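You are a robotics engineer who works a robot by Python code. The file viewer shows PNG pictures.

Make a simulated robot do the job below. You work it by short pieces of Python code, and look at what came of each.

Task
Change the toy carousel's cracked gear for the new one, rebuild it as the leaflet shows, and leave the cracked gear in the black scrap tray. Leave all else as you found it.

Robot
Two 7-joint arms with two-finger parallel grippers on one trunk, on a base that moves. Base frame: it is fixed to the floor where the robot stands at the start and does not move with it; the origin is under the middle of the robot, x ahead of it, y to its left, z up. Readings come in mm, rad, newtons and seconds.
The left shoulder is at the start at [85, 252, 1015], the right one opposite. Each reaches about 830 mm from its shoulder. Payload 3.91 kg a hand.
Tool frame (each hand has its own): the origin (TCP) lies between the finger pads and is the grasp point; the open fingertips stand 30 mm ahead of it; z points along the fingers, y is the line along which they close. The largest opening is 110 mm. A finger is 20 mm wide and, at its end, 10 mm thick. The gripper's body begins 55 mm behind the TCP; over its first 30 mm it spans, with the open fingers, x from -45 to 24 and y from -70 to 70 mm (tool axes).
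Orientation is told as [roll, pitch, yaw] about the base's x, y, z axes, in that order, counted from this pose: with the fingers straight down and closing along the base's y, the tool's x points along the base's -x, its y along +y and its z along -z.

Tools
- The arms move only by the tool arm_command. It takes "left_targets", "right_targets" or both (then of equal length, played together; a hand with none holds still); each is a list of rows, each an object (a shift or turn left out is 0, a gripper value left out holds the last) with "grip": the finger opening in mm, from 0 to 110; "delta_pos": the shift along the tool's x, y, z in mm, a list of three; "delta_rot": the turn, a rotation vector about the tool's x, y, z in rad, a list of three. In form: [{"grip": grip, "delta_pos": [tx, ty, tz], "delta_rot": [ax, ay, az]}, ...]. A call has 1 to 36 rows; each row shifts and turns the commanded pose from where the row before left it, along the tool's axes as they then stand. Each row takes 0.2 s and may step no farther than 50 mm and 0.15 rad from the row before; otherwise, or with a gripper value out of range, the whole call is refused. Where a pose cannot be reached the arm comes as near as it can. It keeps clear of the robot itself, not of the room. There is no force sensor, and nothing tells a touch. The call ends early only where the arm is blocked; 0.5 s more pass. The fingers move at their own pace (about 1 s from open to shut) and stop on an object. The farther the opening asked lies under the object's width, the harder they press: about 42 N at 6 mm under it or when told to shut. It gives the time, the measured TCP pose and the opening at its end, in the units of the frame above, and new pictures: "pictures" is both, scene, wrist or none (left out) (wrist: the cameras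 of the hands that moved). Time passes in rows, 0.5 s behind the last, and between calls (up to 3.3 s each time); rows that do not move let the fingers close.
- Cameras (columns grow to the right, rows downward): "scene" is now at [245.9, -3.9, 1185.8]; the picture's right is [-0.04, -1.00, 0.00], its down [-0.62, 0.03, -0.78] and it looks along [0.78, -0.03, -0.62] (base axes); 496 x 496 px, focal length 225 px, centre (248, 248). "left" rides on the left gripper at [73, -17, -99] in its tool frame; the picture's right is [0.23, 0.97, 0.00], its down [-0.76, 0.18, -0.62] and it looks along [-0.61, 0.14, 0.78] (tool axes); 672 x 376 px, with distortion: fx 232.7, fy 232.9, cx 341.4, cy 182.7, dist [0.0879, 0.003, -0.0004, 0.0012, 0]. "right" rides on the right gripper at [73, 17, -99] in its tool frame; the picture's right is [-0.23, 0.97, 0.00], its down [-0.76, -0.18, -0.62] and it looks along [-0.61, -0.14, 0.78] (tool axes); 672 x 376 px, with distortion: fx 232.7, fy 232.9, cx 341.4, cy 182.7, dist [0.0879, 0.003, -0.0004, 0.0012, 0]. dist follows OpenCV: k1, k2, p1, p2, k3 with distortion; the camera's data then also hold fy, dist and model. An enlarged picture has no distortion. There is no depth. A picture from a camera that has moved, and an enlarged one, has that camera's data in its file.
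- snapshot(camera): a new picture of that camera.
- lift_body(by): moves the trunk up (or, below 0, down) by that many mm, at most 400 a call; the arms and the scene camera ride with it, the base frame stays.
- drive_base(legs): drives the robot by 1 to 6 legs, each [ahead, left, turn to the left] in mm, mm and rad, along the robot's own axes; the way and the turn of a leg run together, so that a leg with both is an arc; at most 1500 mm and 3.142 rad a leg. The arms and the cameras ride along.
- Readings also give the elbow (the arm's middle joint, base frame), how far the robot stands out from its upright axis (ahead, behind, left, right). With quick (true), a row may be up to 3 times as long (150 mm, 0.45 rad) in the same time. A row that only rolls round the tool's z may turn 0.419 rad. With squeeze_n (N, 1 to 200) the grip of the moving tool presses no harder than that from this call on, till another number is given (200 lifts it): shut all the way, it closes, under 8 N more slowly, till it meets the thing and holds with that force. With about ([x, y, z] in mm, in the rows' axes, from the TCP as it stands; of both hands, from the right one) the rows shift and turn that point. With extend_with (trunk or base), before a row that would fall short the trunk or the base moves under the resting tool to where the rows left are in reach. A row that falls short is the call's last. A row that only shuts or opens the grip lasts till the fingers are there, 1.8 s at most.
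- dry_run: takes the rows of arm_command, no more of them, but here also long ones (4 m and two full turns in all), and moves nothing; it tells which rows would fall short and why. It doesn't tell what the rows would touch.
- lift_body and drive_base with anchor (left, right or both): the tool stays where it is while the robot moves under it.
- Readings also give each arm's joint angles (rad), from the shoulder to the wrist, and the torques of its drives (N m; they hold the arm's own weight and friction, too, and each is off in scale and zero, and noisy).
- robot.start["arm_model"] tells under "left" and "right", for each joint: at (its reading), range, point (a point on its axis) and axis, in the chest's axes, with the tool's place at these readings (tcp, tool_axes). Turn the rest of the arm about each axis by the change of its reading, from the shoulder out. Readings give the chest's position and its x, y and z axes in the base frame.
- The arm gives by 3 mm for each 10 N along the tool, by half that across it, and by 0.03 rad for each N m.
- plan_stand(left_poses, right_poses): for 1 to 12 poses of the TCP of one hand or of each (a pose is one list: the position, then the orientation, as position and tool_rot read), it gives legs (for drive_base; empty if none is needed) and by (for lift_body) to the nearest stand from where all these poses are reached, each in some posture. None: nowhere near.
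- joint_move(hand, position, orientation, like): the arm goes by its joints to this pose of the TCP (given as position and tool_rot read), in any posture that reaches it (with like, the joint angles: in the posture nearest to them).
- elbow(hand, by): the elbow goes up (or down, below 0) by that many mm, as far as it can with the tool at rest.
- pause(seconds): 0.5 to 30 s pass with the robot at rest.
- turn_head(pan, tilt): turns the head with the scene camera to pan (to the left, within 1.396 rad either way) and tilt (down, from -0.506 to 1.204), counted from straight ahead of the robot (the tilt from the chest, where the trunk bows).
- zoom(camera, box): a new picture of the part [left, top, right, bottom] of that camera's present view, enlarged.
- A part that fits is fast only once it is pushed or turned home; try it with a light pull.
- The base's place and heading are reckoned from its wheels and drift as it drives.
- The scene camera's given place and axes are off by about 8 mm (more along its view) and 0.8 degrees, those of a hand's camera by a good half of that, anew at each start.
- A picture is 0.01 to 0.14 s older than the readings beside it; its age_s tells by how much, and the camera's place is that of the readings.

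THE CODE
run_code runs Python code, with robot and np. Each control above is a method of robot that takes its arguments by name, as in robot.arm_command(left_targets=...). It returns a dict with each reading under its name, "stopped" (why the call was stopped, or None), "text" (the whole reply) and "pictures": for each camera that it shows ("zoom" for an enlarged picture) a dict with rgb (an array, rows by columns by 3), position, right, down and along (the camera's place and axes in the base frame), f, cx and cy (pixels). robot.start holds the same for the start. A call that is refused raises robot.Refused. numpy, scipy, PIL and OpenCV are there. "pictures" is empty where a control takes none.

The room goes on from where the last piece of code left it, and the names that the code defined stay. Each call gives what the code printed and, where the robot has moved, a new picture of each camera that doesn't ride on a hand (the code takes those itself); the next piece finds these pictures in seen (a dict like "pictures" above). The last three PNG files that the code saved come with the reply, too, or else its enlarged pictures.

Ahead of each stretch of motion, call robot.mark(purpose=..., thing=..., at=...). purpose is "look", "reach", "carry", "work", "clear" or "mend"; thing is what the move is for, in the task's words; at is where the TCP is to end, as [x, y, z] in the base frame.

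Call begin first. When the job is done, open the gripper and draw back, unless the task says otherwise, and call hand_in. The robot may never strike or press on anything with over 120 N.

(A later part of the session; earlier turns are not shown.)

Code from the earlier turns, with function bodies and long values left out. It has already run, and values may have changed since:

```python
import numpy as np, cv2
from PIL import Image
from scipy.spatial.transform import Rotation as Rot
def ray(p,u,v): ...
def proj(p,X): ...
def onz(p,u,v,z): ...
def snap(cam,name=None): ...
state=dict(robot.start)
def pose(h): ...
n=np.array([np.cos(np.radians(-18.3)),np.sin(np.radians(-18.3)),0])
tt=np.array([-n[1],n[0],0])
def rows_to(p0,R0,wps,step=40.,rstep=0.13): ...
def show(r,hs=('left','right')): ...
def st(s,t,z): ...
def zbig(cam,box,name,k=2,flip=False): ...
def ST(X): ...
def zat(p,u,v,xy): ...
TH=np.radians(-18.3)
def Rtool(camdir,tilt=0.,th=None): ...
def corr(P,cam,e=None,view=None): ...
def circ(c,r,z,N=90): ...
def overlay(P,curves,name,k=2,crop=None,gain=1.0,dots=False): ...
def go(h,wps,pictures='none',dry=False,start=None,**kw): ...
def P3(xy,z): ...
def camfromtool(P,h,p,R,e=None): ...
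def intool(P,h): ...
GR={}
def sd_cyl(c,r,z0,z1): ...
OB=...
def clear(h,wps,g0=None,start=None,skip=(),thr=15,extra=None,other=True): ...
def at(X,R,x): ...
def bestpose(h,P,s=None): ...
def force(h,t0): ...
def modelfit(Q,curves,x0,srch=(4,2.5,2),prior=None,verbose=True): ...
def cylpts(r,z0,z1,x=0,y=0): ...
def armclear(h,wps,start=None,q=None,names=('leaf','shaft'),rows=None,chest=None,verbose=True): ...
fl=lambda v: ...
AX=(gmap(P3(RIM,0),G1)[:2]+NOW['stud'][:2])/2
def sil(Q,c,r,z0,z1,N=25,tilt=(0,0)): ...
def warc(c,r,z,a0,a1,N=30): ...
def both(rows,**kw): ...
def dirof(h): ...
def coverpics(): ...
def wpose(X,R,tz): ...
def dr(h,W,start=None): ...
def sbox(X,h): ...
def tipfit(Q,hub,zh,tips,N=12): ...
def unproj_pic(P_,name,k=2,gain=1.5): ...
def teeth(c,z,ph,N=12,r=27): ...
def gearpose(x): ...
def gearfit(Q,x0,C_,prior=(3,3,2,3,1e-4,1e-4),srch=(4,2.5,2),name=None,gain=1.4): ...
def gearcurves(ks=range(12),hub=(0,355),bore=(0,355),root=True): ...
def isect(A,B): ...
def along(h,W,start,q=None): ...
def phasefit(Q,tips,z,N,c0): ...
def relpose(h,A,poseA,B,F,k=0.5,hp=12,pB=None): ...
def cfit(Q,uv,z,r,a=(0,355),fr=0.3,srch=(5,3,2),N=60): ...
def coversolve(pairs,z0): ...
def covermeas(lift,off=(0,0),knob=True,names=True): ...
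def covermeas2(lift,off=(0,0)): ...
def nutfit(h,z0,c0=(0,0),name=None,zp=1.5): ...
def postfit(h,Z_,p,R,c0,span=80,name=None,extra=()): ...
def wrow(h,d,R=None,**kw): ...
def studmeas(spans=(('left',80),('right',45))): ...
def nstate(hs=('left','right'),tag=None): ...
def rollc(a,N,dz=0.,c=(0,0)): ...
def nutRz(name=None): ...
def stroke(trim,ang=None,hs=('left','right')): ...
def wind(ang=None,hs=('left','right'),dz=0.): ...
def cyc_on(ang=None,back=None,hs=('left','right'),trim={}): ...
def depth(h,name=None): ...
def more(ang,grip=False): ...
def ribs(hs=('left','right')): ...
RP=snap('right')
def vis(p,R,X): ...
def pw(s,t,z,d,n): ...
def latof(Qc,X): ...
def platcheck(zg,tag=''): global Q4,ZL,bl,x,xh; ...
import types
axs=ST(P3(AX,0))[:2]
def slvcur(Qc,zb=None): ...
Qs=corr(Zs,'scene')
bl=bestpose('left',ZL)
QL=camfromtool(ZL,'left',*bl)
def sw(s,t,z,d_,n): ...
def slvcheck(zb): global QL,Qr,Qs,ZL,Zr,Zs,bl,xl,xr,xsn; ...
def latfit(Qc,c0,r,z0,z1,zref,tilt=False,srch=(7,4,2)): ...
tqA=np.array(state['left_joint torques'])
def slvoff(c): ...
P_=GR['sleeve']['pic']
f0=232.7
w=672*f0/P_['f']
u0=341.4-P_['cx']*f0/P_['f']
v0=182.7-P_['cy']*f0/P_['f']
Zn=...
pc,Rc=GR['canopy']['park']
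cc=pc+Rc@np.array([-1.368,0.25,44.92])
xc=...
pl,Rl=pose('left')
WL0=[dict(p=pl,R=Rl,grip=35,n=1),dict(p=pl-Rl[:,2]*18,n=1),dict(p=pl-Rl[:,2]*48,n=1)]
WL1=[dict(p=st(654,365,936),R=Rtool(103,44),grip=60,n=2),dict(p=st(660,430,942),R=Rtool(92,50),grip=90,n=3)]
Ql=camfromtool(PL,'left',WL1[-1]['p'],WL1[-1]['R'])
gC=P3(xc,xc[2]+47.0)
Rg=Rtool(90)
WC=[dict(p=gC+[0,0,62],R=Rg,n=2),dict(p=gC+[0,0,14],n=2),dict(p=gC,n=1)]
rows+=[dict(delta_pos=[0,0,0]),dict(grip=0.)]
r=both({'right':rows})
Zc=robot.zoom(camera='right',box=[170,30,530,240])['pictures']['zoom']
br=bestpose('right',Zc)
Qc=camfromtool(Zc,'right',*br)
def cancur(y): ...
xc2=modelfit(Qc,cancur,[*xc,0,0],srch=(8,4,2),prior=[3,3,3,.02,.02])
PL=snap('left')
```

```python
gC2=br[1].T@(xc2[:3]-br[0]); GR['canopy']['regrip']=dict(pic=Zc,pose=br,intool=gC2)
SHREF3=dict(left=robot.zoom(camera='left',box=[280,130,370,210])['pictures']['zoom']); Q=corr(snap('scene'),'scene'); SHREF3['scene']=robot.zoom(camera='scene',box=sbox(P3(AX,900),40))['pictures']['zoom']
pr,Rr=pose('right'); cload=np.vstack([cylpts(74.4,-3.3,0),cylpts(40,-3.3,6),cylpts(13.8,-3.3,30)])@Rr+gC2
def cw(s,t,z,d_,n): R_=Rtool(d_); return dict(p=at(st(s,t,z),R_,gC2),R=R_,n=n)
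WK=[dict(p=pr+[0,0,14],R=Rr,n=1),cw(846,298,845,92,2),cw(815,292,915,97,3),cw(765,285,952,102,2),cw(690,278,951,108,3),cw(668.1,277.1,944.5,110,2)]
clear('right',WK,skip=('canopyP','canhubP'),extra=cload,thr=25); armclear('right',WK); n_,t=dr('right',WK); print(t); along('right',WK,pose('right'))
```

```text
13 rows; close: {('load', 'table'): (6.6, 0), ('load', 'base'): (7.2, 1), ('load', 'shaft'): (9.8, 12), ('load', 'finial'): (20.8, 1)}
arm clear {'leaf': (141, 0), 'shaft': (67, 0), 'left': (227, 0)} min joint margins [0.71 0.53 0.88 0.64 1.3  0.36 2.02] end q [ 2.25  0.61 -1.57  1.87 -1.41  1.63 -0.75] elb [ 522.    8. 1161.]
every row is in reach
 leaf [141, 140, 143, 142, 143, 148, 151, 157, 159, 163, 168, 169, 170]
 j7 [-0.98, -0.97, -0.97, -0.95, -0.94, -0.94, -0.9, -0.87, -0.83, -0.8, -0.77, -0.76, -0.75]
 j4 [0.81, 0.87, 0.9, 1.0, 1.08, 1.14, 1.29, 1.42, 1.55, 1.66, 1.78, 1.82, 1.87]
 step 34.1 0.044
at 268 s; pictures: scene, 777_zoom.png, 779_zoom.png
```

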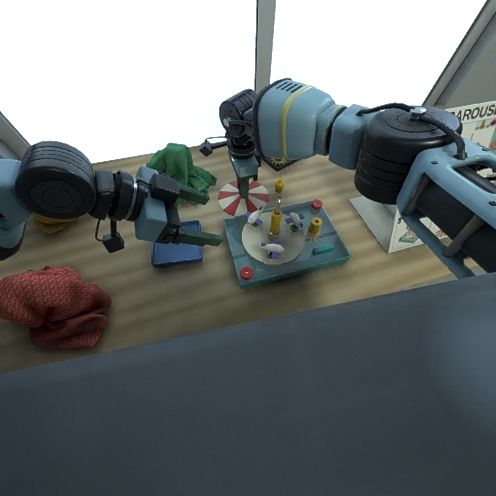

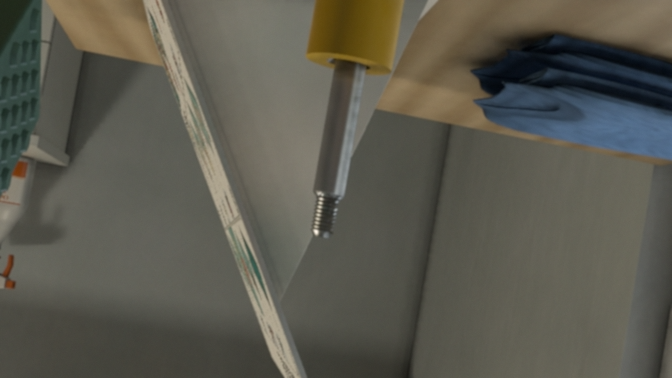

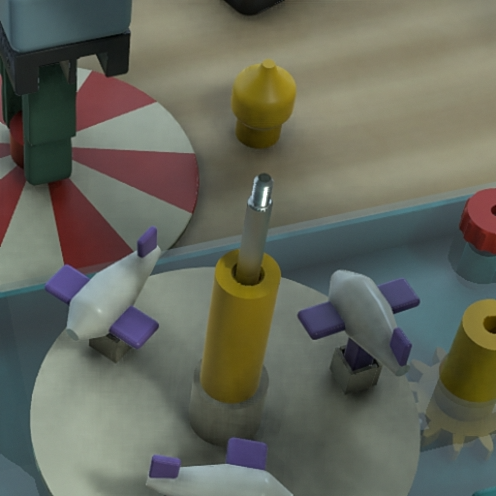

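```python
WK=[dict(p=pr+[0,0,14],R=Rr,n=1),dict(p=pr+[0,0,45],R=Rr,n=1),cw(845,298,848,92,1),cw(815,292,915,97,3),cw(765,285,952,102,2),cw(690,278,951,108,3),cw(668.1,277.1,944.5,110,2)]
robot.mark(purpose='carry',thing='canopy',at=fl(at(P3(AX,892.5),Rtool(110),gC2)))
r=go('right',WK)
def cancheck():
    global Zc,br,Qc,xc2,QL,Qs,bl
    Zc=robot.zoom(camera='right',box=[150,0,530,240])['pictures']['zoom']; br=bestpose('right',Zc); Qc=camfromtool(Zc,'right',*br); c=br[0]+br[1]@gC2
    xc2=modelfit(Qc,cancur,[*c,0,0],srch=(6,4,2),prior=[3,3,3,.02,.02]); print(ST(xc2[:3]),'in tool',(br[1].T@(xc2[:3]-br[0])).round(2),'was',gC2.round(2))
    overlay(Qc,cancur(xc2)+[circ(AX,75,804.4,180)],'r.png',k=2,gain=1.2,dots=True)
    ZL=robot.zoom(camera='left',box=[245,130,405,235])['pictures']['zoom']; bl=bestpose('left',ZL); QL=camfromtool(ZL,'left',*bl)
    M_=lambda Q_:[circ(xc2,74.4,xc2[2],180),circ(xc2,74.4,xc2[2]-3.3,180),*sil(Q_,xc2,13.8,xc2[2]+12,xc2[2]+30),*sil(Q_,AX,4,890,922)]
    overlay(QL,M_(QL),'l.png',k=2,gain=1.3,dots=True)
    Q=corr(snap('scene'),'scene'); Qs=corr(robot.zoom(camera='scene',box=sbox(P3(AX,xc2[2]-10),52))['pictures']['zoom'],'scene')
    overlay(Qs,M_(Qs),'s.png',k=2,gain=1.2,dots=True)
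cancheck()
```

```text
13 rows; t 271.0 err [ 1.1 -0.3 -1.3] rot [-0.001 -0.003  0.001]
right [722.3  54.3 991.5] [ 0.003 -0.001 -1.54 ] grip 27.0 q [ 2.25  0.62 -1.56  1.88 -1.41  1.63 -0.75] elb [ 497. -158. 1156.]
   elbow st [ 521.9    6.  1156.2] leaf 243 chest [389.4, 349.1, 1119.0]
fit [722.813  52.49  943.257  -0.008  -0.008] +- [0.024 0.028 0.041 0.001 0.001] n 111 med 0.14
[669.8 276.8 943.3] in tool [-1.26  0.04 48.1 ] was [-1.3   0.03 48.32]
at 271 s; pictures: scene, r.png, l.png, s.png
```

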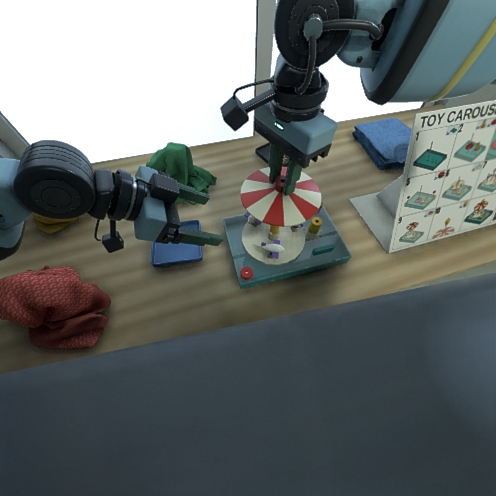

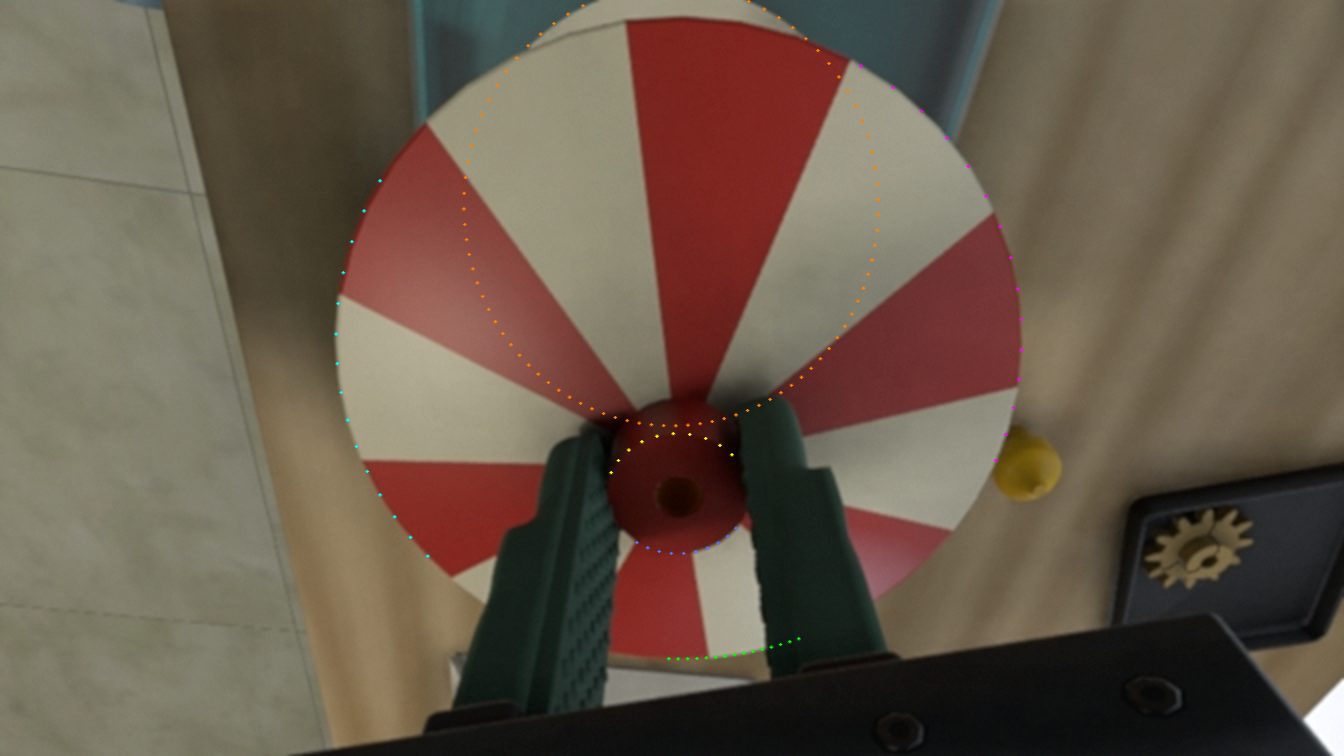

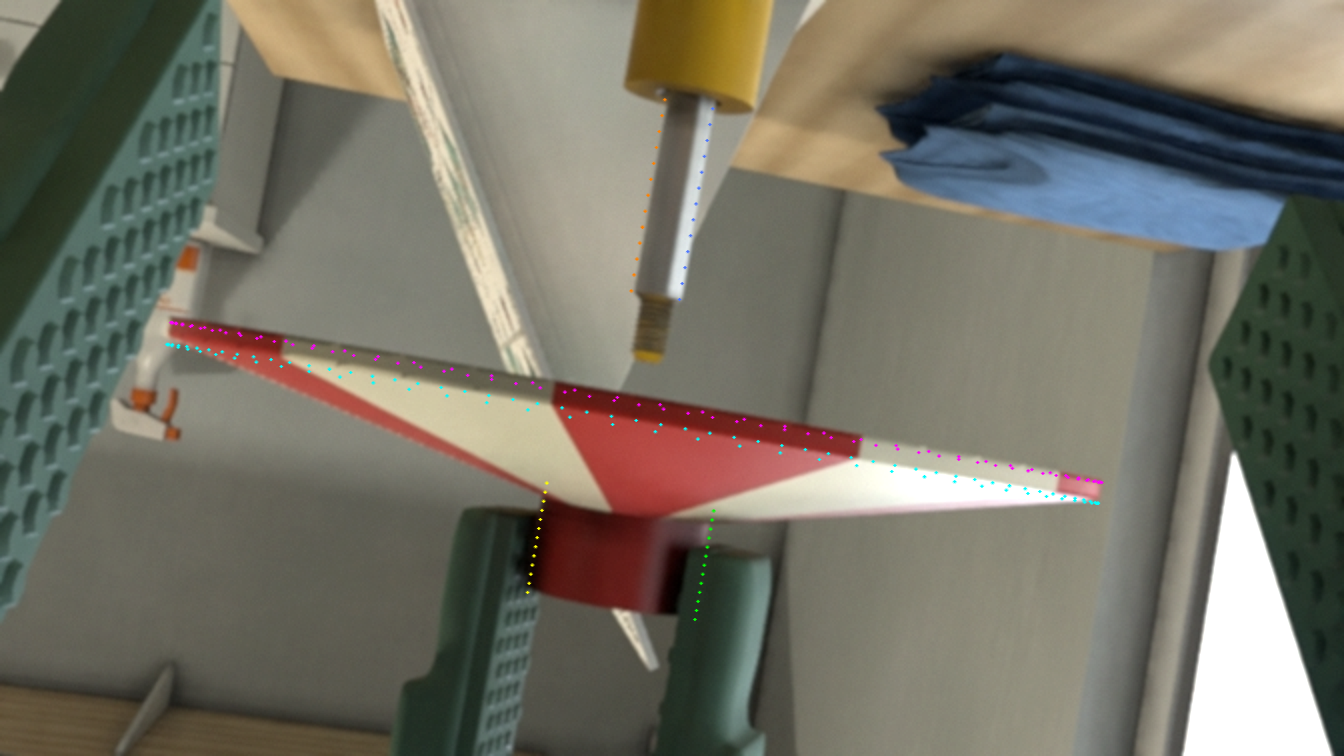

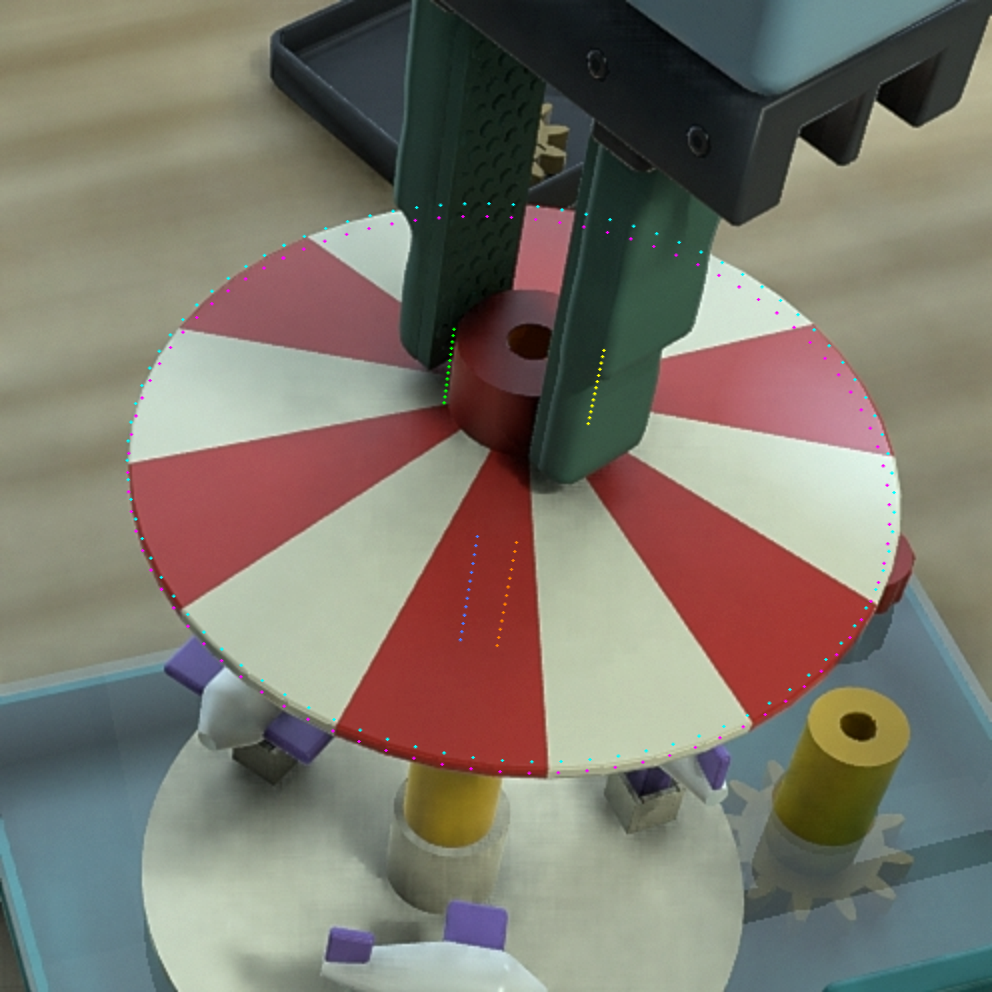

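```python
def azof(Qc_,u,v):
    o,d_=ray(Qc_,u,v); return np.arctan2(d_[1],d_[0])
def canoff(ends,z):
    # left: zoom on both rim ends
    out=[]
    for (u,v) in ends:
        X_=QL['position']+ray(QL,u/2,v/2)[1]*250; uv=proj(camfromtool(PL,'left',*bl),X_)
        Z_=robot.zoom(camera='left',box=[int(uv[0]-20),int(uv[1]-11),int(uv[0]+20),int(uv[1]+11)])['pictures']['zoom']; out.append(camfromtool(Z_,'left',*bl))
    Image.fromarray(np.clip(np.hstack([o_['rgb'] for o_ in out])*1.3,0,255).astype(np.uint8)).save('l.png'); return out
E_=canoff([(170,328),(1100,490)],941)
a0,y0,vL=latfit(QL,AX,4,895,920,935,tilt=True); print('shaft L',a0,y0,np.degrees(np.arctan2(vL[1],vL[0])-TH))
xs_=modelfit(Qs,lambda y:[warc(y[:2],y[3],y[2],a,b,30) for a,b in((20,70),(235,300),(-60,-35))]+[warc(y[:2],y[3],y[2]-3,a,b,30) for a,b in((85,125),(180,220))]+[circ(y[:2],4.5,y[2]+30,20)[2:12]],[xc2[0],xc2[1],xc2[2],74.6],srch=(5,3,2),prior=[3,3,1,0.5]); print(ST(xs_[:3]),latof(Qs,xs_))
overlay(Qs,[circ(xs_,xs_[3],xs_[2],180),circ(xs_,xs_[3],xs_[2]-3,180),circ(xs_,4.5,xs_[2]+30,30),circ(xs_,13.8,xs_[2]+30,60)],'s.png',k=2,gain=1.2,dots=True)
Q3=corr(SHREF3['scene'],'scene'); print('tip ref',latof(Q3,onz(Q3,262.5,178.3,933)),'shaft ref',latfit(Q3,AX,4,895,918,935)[0],'hub ref/now',latfit(Q3,AX,13.5,808,826,820)[0],latfit(Qs,AX,13.5,808,826,820)[0])
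xp=modelfit(Qc,lambda y:[warc(y[:2],75,804.4,75,145,30)],[667.6*n[0]+276.7*tt[0],667.6*n[1]+276.7*tt[1]],srch=(5,3,2),prior=[3,3]); print('platform in right cam',ST(P3(xp,0)))
```

```text
shaft L 0.5281710463883352 [0.433 3.904 0.003] 5.177242870291267
fit [722.231  51.903 942.747  74.902] +- [0.66  0.693 0.937 0.232] n 131 med 0.24
[669.4 276.1 942.7] (array([ 1.64, -0.26]), np.float64(62.0))
tip ref (array([0.25, 0.69]), np.float64(62.0)) shaft ref 0.10368951544805305 hub ref/now -0.4038968830508725 -0.35037650554301325
fit [721.692  52.967] +- [0.168 0.062] n 11 med 0.09
platform in right cam [668.6 276.9   0. ]
at 271 s; pictures: l.png, s.png
```

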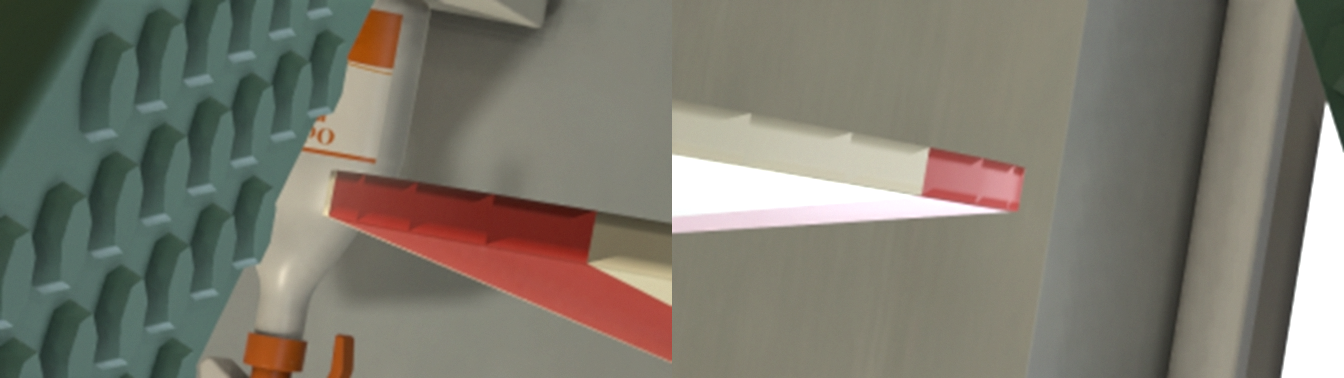

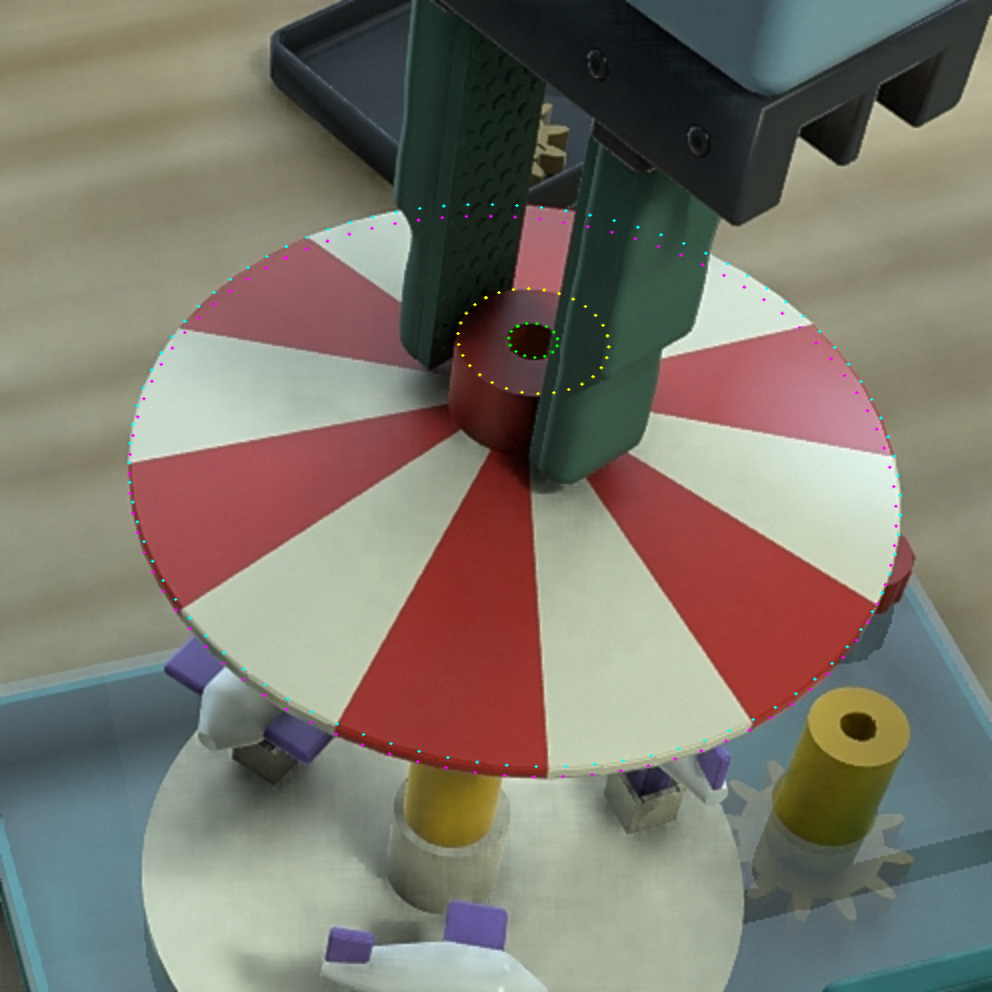

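```python
a1=azof(E_[0],329,193); a2=azof(E_[1],349.5,188); am=(a1+a2)/2; o=np.array(QL['position']); Ld=np.linalg.norm(o[:2]-AX[:2])
cL=o[:2]+Ld*np.array([np.cos(am),np.sin(am)]); lL=(cL-AX[:2])@vL; print('lat L',lL,'minus shaft',lL-a0,'range from r',75/np.sin(abs(a1-a2)/2),Ld)
Lr=np.sqrt(Ld**2-75**2)
zz=[(lambda o_,d_:o_[2]+d_[2]*Lr/np.linalg.norm(d_[:2]))(*ray(E_[i],*uv)) for i,uv in((0,(331,171)),(1,(352,167)))]; print('underside z at ends',zz,'lean',(zz[1]-zz[0])/144)
print('tip z L',zat(QL,648/2,361/2,AX))
vS=st(np.cos(np.radians(62)),np.sin(np.radians(62)),0)[:2]
dd=np.linalg.solve(np.array([vL,vS]),[lL-a0,-0.26-0.15]); print('offset',ST(P3(dd*100,0))/100)
print('hand tilt',br[1][:,2].round(4),'fit normal',Rot.from_rotvec([xc2[3],xc2[4],0]).apply([0,0,1]).round(4), ST(Rot.from_rotvec([xc2[3],xc2[4],0]).apply([0,0,1000])))
```

```text
lat L 1.3542902359704911 minus shaft 0.8261191895821559 range from r 278.99550617315094 276.78772272913625
underside z at ends [np.float64(939.0622419993374), np.float64(939.5291717268882)] lean 0.0032425675524360522
tip z L (np.float64(932.8), 0.6)
offset [ 0.916 -0.951  0.   ]
hand tilt [ 0.004 -0.002 -1.   ] fit normal [-0.008  0.008  1.   ] [-10.2   5.3 999.9]
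at 271 s; pictures: none, as the robot has not moved
```

```python
tqA=np.array(state['right_joint torques'])
r=both({'right':[wrow('right',st(-0.9,0.95,-4)),wrow('right',st(0,0,-5)),wrow('right',st(0,0,-4.5))]}); show(r,('right',)); print('F',force('right',tqA))
cancheck()
def canoff2():
    global E_
    Qf=camfromtool(PL,'left',*bl); o=np.array(Qf['position']); Ld=np.linalg.norm(o[:2]-AX[:2]); az=[]; ims=[]; E_=[]
    for X_ in sil(Qf,xc2,75,xc2[2]-3.6,xc2[2]-0.6,N=8):
        uv=proj(Qf,X_.mean(0)); Z_=camfromtool(robot.zoom(camera='left',box=[int(uv[0]-20),int(uv[1]-11),int(uv[0]+20),int(uv[1]+11)])['pictures']['zoom'],'left',*bl); E_.append(Z_); ims.append(Z_['rgb'])
    Image.fromarray(np.clip(np.hstack(ims[::-1])*1.3,0,255).astype(np.uint8)).save('ends.png')
    xs_=modelfit(Qs,lambda y:[warc(y[:2],y[3],y[2],a,b,30) for a,b in((20,70),(235,300),(-60,-35))]+[warc(y[:2],y[3],y[2]-3,a,b,30) for a,b in((85,125),(180,220))],[xc2[0],xc2[1],xc2[2]-0.5,74.9],srch=(5,3,2),prior=[3,3,0.3,0.3]); print(ST(xs_[:3]),latof(Qs,xs_))
    print('shaft L',latfit(QL,AX,4,893,min(918,xc2[2]-12),925,tilt=False)[0])
canoff2()
```

```text
right [721.8  56.2 979.1] [ 0.003 -0.001 -1.54 ] grip 27.0 q [ 2.23  0.62 -1.57  1.89 -1.43  1.61 -0.74] elb [ 498. -158. 1153.]
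F [-2.1 -1.2 -0.1]
fit [722.721  54.411 930.61   -0.008  -0.007] +- [0.022 0.028 0.04  0.001 0.001] n 114 med 0.15
[669.1 278.6 930.6] in tool [-1.24  0.03 48.12] was [-1.3   0.03 48.32]
fit [721.901  52.115 930.157  75.039] +- [0.172 0.181 0.252 0.062] n 121 med 0.22
[669.  276.2 930.2] (array([ 1.26, -0.35]), np.float64(62.0))
shaft L 0.3522024867830676
at 272 s; pictures: scene, l.png, s.png, ends.png
```

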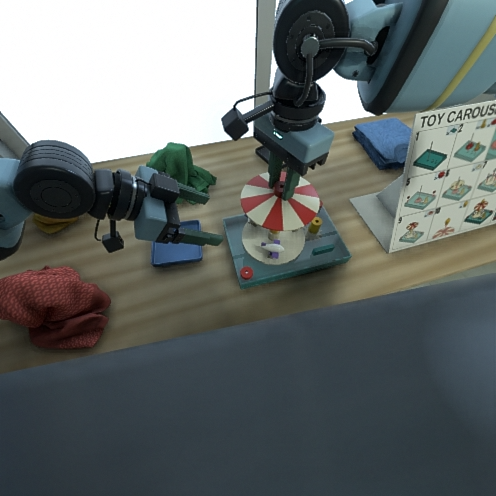

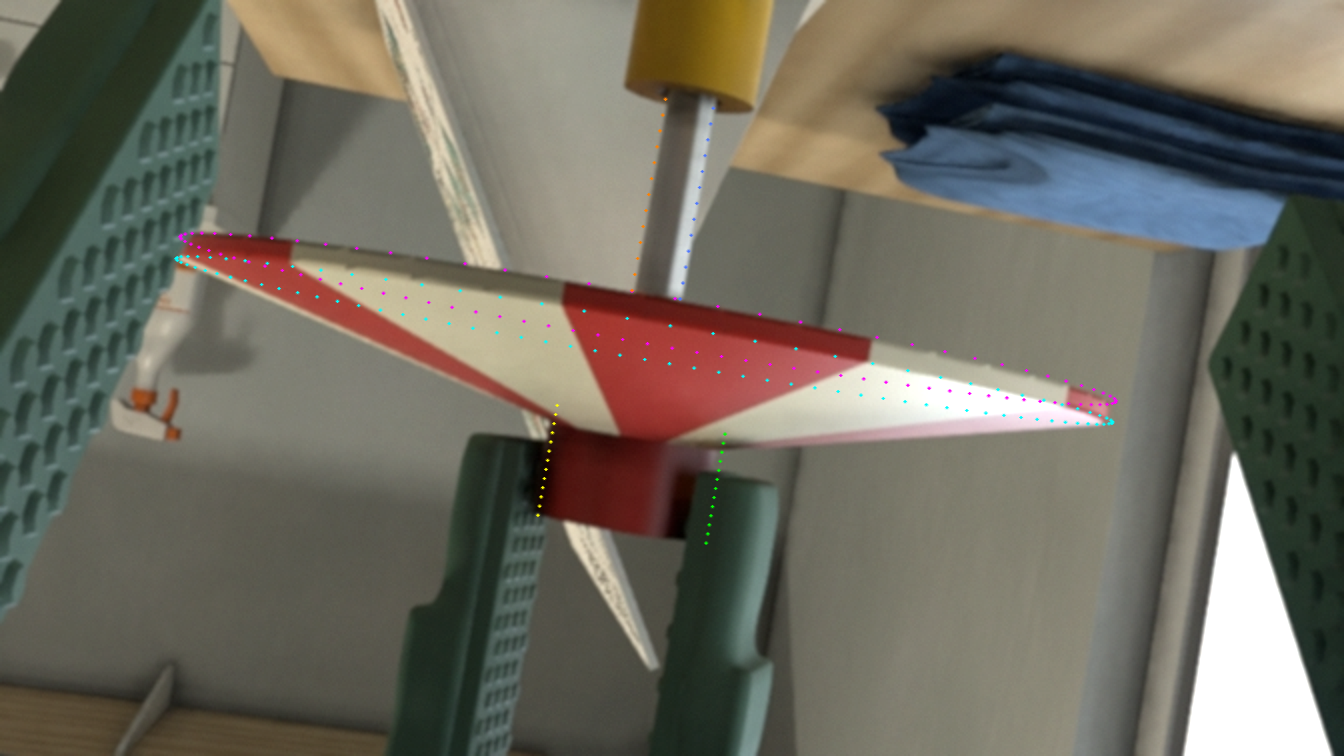

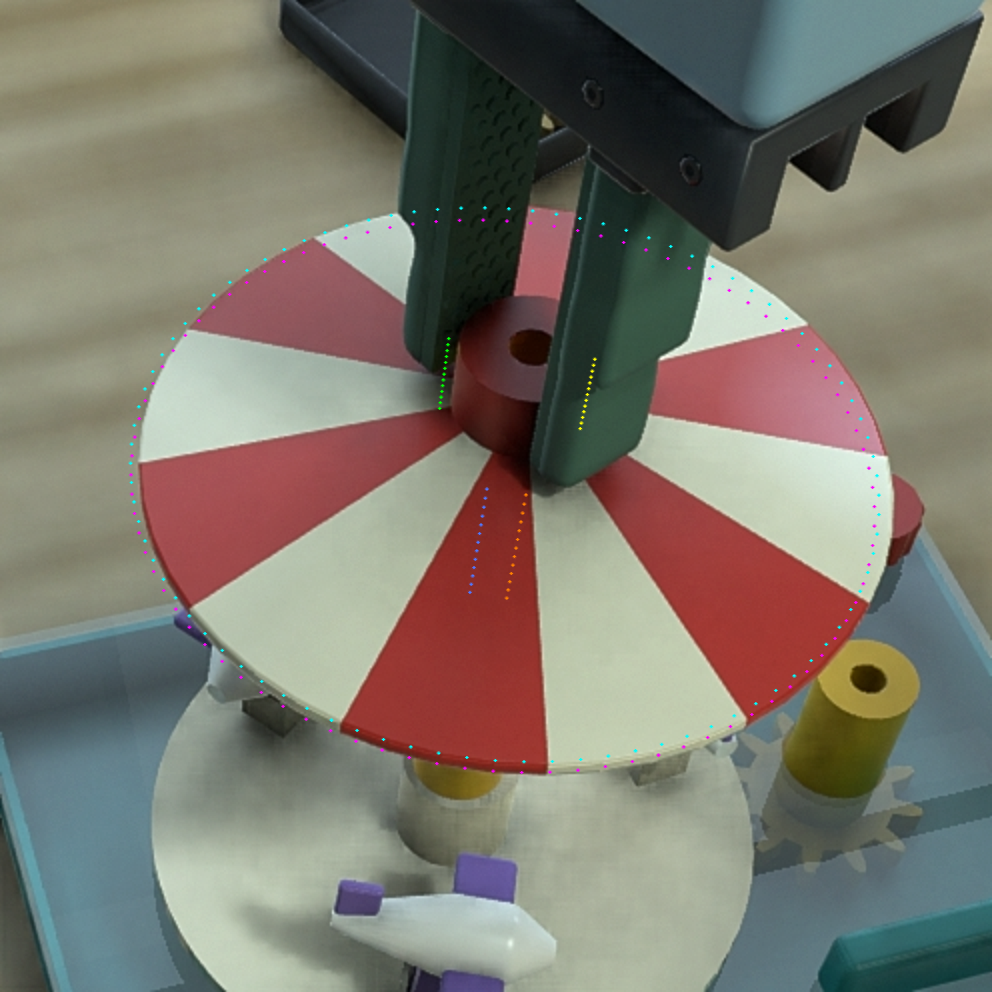

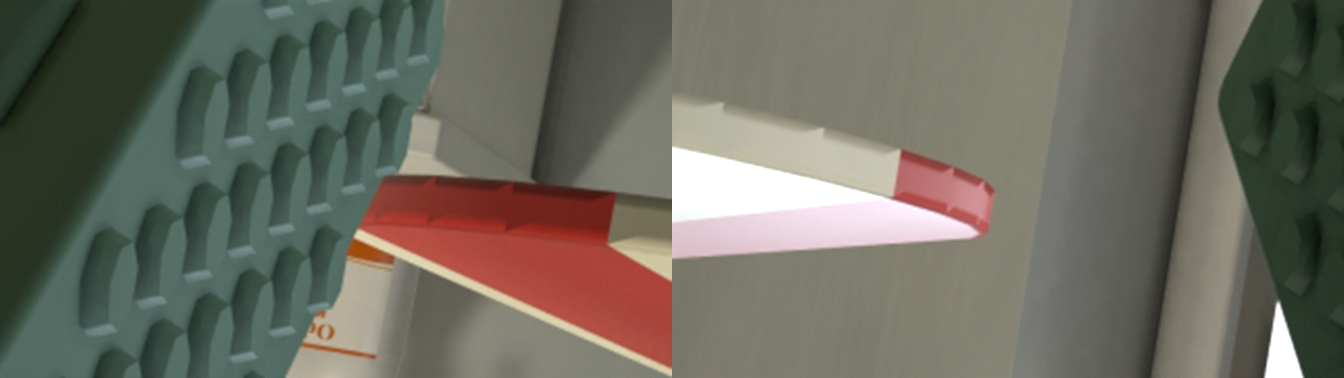

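```python
a2n=azof(E_[0],320.5,208); o=np.array(E_[0]['position']); Ld=np.linalg.norm(o[:2]-AX[:2]); half=abs(a1-a2)/2*np.sign(a2-a1)
amn=a2n-half; cL=o[:2]+Ld*np.array([np.cos(amn),np.sin(amn)]); lL=(cL-AX[:2])@vL; a0n=latfit(QL,AX,4,895,915,925,tilt=False)[0]; print(lL,a0n,latfit(camfromtool(SHREF3['left'],'left',*bl),AX,4,895,915,925,tilt=False)[0])
print('hub S now',latfit(Qs,AX,13.5,806,820,820)[0]); kn=cfit(Qs,(867,677),825,12.5)[0]; kn3=cfit(Q3,(980,632),825,12.5,a=(90,240))[0]; print(ST(kn),ST(kn3))
dd=np.linalg.solve(np.array([vL,vS]),[lL-a0n-0.15,-0.35-0.15]); print('offset',ST(P3(dd*100,0))/100)
```

```text
0.6356921812698877 0.35010835128908596 0.407468775650248
hub S now -0.13331733508648377
[665.7 169.  825. ] [665.9 169.  825. ]
offset [ 0.197 -0.671  0.   ]
at 272 s; pictures: none, as the robot has not moved
```

```python
r=both({'right':[wrow('right',st(-0.25,0.6,-2)),wrow('right',st(0,0,-3)),wrow('right',st(0,0,-4)),wrow('right',st(0,0,-9)),wrow('right',st(0,0,-11)),wrow('right',st(0,0,-6)),wrow('right',st(0,0,-3))]}); show(r,('right',)); print('F',force('right',tqA))
cancheck()
ZL=zbig('left',[270,110,390,190],'l.png',2)
```

```text
right [721.9  54.9 941.5] [ 0.003 -0.003 -1.54 ] grip 27.0 q [ 2.18  0.62 -1.62  1.91 -1.5   1.55 -0.73] elb [ 500. -157. 1136.]
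F [-2.7  1.  -0.8]
fit [721.482  53.757 893.874  -0.01   -0.005] +- [0.025 0.029 0.039 0.001 0.001] n 111 med 0.16
[668.1 277.6 893.9] in tool [-1.19  0.02 48.01] was [-1.3   0.03 48.32]
at 274 s; pictures: scene, r.png, s.png, l.png
```

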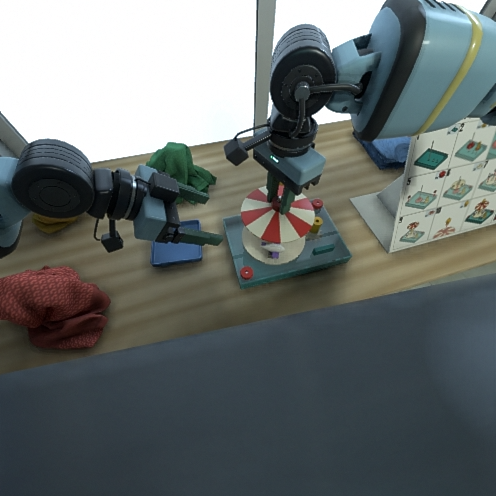

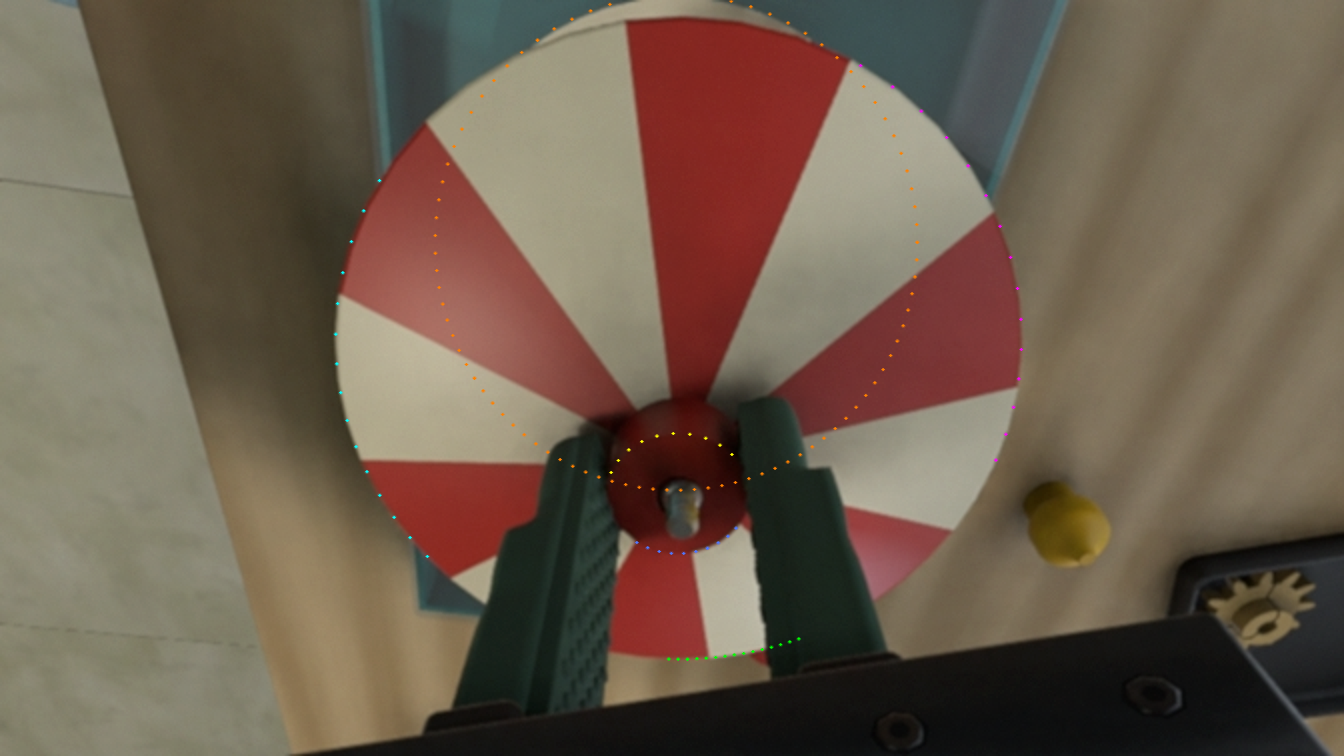

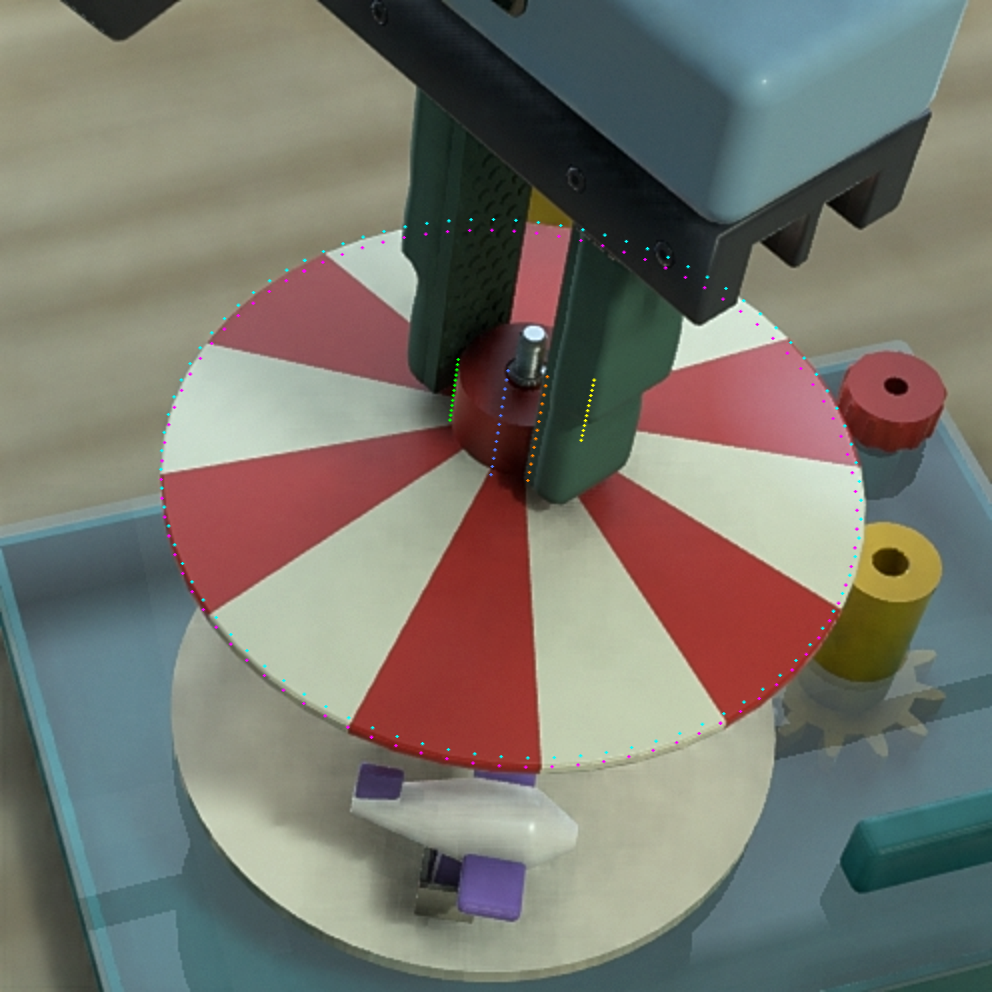

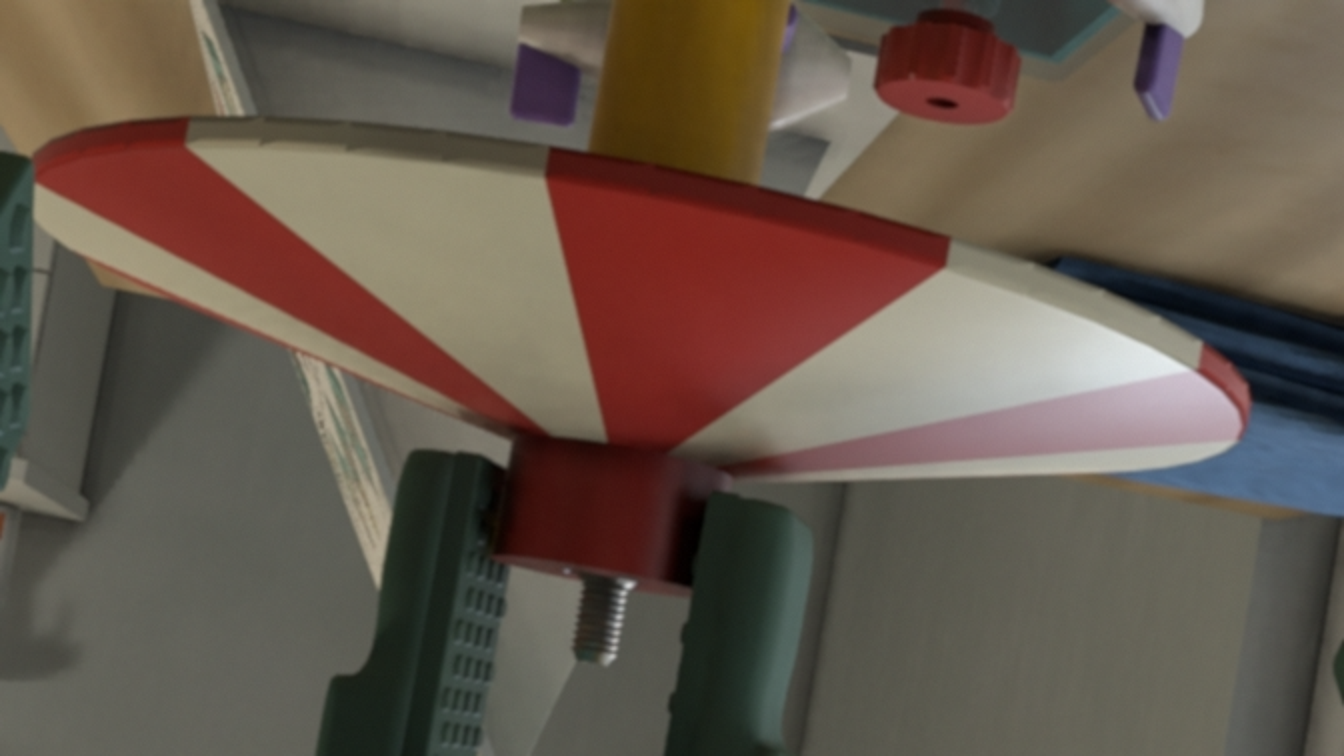

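```python
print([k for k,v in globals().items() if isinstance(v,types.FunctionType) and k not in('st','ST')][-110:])
def sd_cone(X):
    r_=np.hypot(X[:,0]-axs[0],X[:,1]-axs[1]); top=892.5+np.clip(75-r_,0,62)*0.215
    a=r_-75; b=np.maximum(889-X[:,2],X[:,2]-top); return np.hypot(np.maximum(a,0),np.maximum(b,0))+np.minimum(np.maximum(a,b),0)
OB['canopyP']=sd_cone; OB['canhubP']=sd_cyl(axs,13.8,900,923)
ims=[cv2.resize(GR['finial'][k]['rgb'],(660,int(660*GR['finial'][k]['rgb'].shape[0]/GR['finial'][k]['rgb'].shape[1])),interpolation=cv2.INTER_CUBIC) for k in ['pic','pic2','parkpic']]
H=max(i.shape[0] for i in ims); ims=[np.pad(i,((0,H-i.shape[0]),(0,0),(0,0))) for i in ims]
Image.fromarray(np.clip(np.hstack(ims)*1.3,0,255).astype(np.uint8)).save('pp.png')
pf,Rf=GR['finial']['park']
Qf=camfromtool(RP,'right',*br); uv=proj(Qf,P3(pf,780)); Zf=zbig('right',[int(uv[0]-40),int(uv[1]-28),int(uv[0]+40),int(uv[1]+28)],'r.png',2)
Qf=camfromtool(PL,'left',*bl); uv=proj(Qf,P3(pf,780)); print(uv); Zf2=zbig('left',[int(uv[0]-40),int(uv[1]-28),int(uv[0]+40),int(uv[1]+28)],'l.png',2)
for k in ['pic','pic2','parkpic']: P_=GR['finial'][k]; print(k,P_['f'],P_['cx'],P_['cy'])
```

```text
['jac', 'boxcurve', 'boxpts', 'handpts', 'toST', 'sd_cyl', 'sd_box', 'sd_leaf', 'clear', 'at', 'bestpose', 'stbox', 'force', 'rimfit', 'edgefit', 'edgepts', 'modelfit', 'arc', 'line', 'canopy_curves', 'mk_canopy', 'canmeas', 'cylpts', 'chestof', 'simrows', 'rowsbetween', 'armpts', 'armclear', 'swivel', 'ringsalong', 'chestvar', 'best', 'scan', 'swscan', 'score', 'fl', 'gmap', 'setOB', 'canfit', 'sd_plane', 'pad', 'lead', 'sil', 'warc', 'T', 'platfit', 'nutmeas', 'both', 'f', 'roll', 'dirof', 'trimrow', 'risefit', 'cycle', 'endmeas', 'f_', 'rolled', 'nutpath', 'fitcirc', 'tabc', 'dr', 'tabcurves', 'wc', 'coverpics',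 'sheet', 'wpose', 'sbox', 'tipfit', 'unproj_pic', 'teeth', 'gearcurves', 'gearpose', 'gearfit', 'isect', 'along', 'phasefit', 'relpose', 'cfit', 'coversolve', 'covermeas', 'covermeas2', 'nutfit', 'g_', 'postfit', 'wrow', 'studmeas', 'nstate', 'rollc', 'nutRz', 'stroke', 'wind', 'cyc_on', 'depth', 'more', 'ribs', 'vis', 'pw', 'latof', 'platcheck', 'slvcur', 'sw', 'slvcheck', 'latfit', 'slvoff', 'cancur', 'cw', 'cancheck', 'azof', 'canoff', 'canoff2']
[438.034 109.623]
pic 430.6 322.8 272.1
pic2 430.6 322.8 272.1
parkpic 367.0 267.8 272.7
at 274 s; pictures: pp.png, r.png, l.png
```

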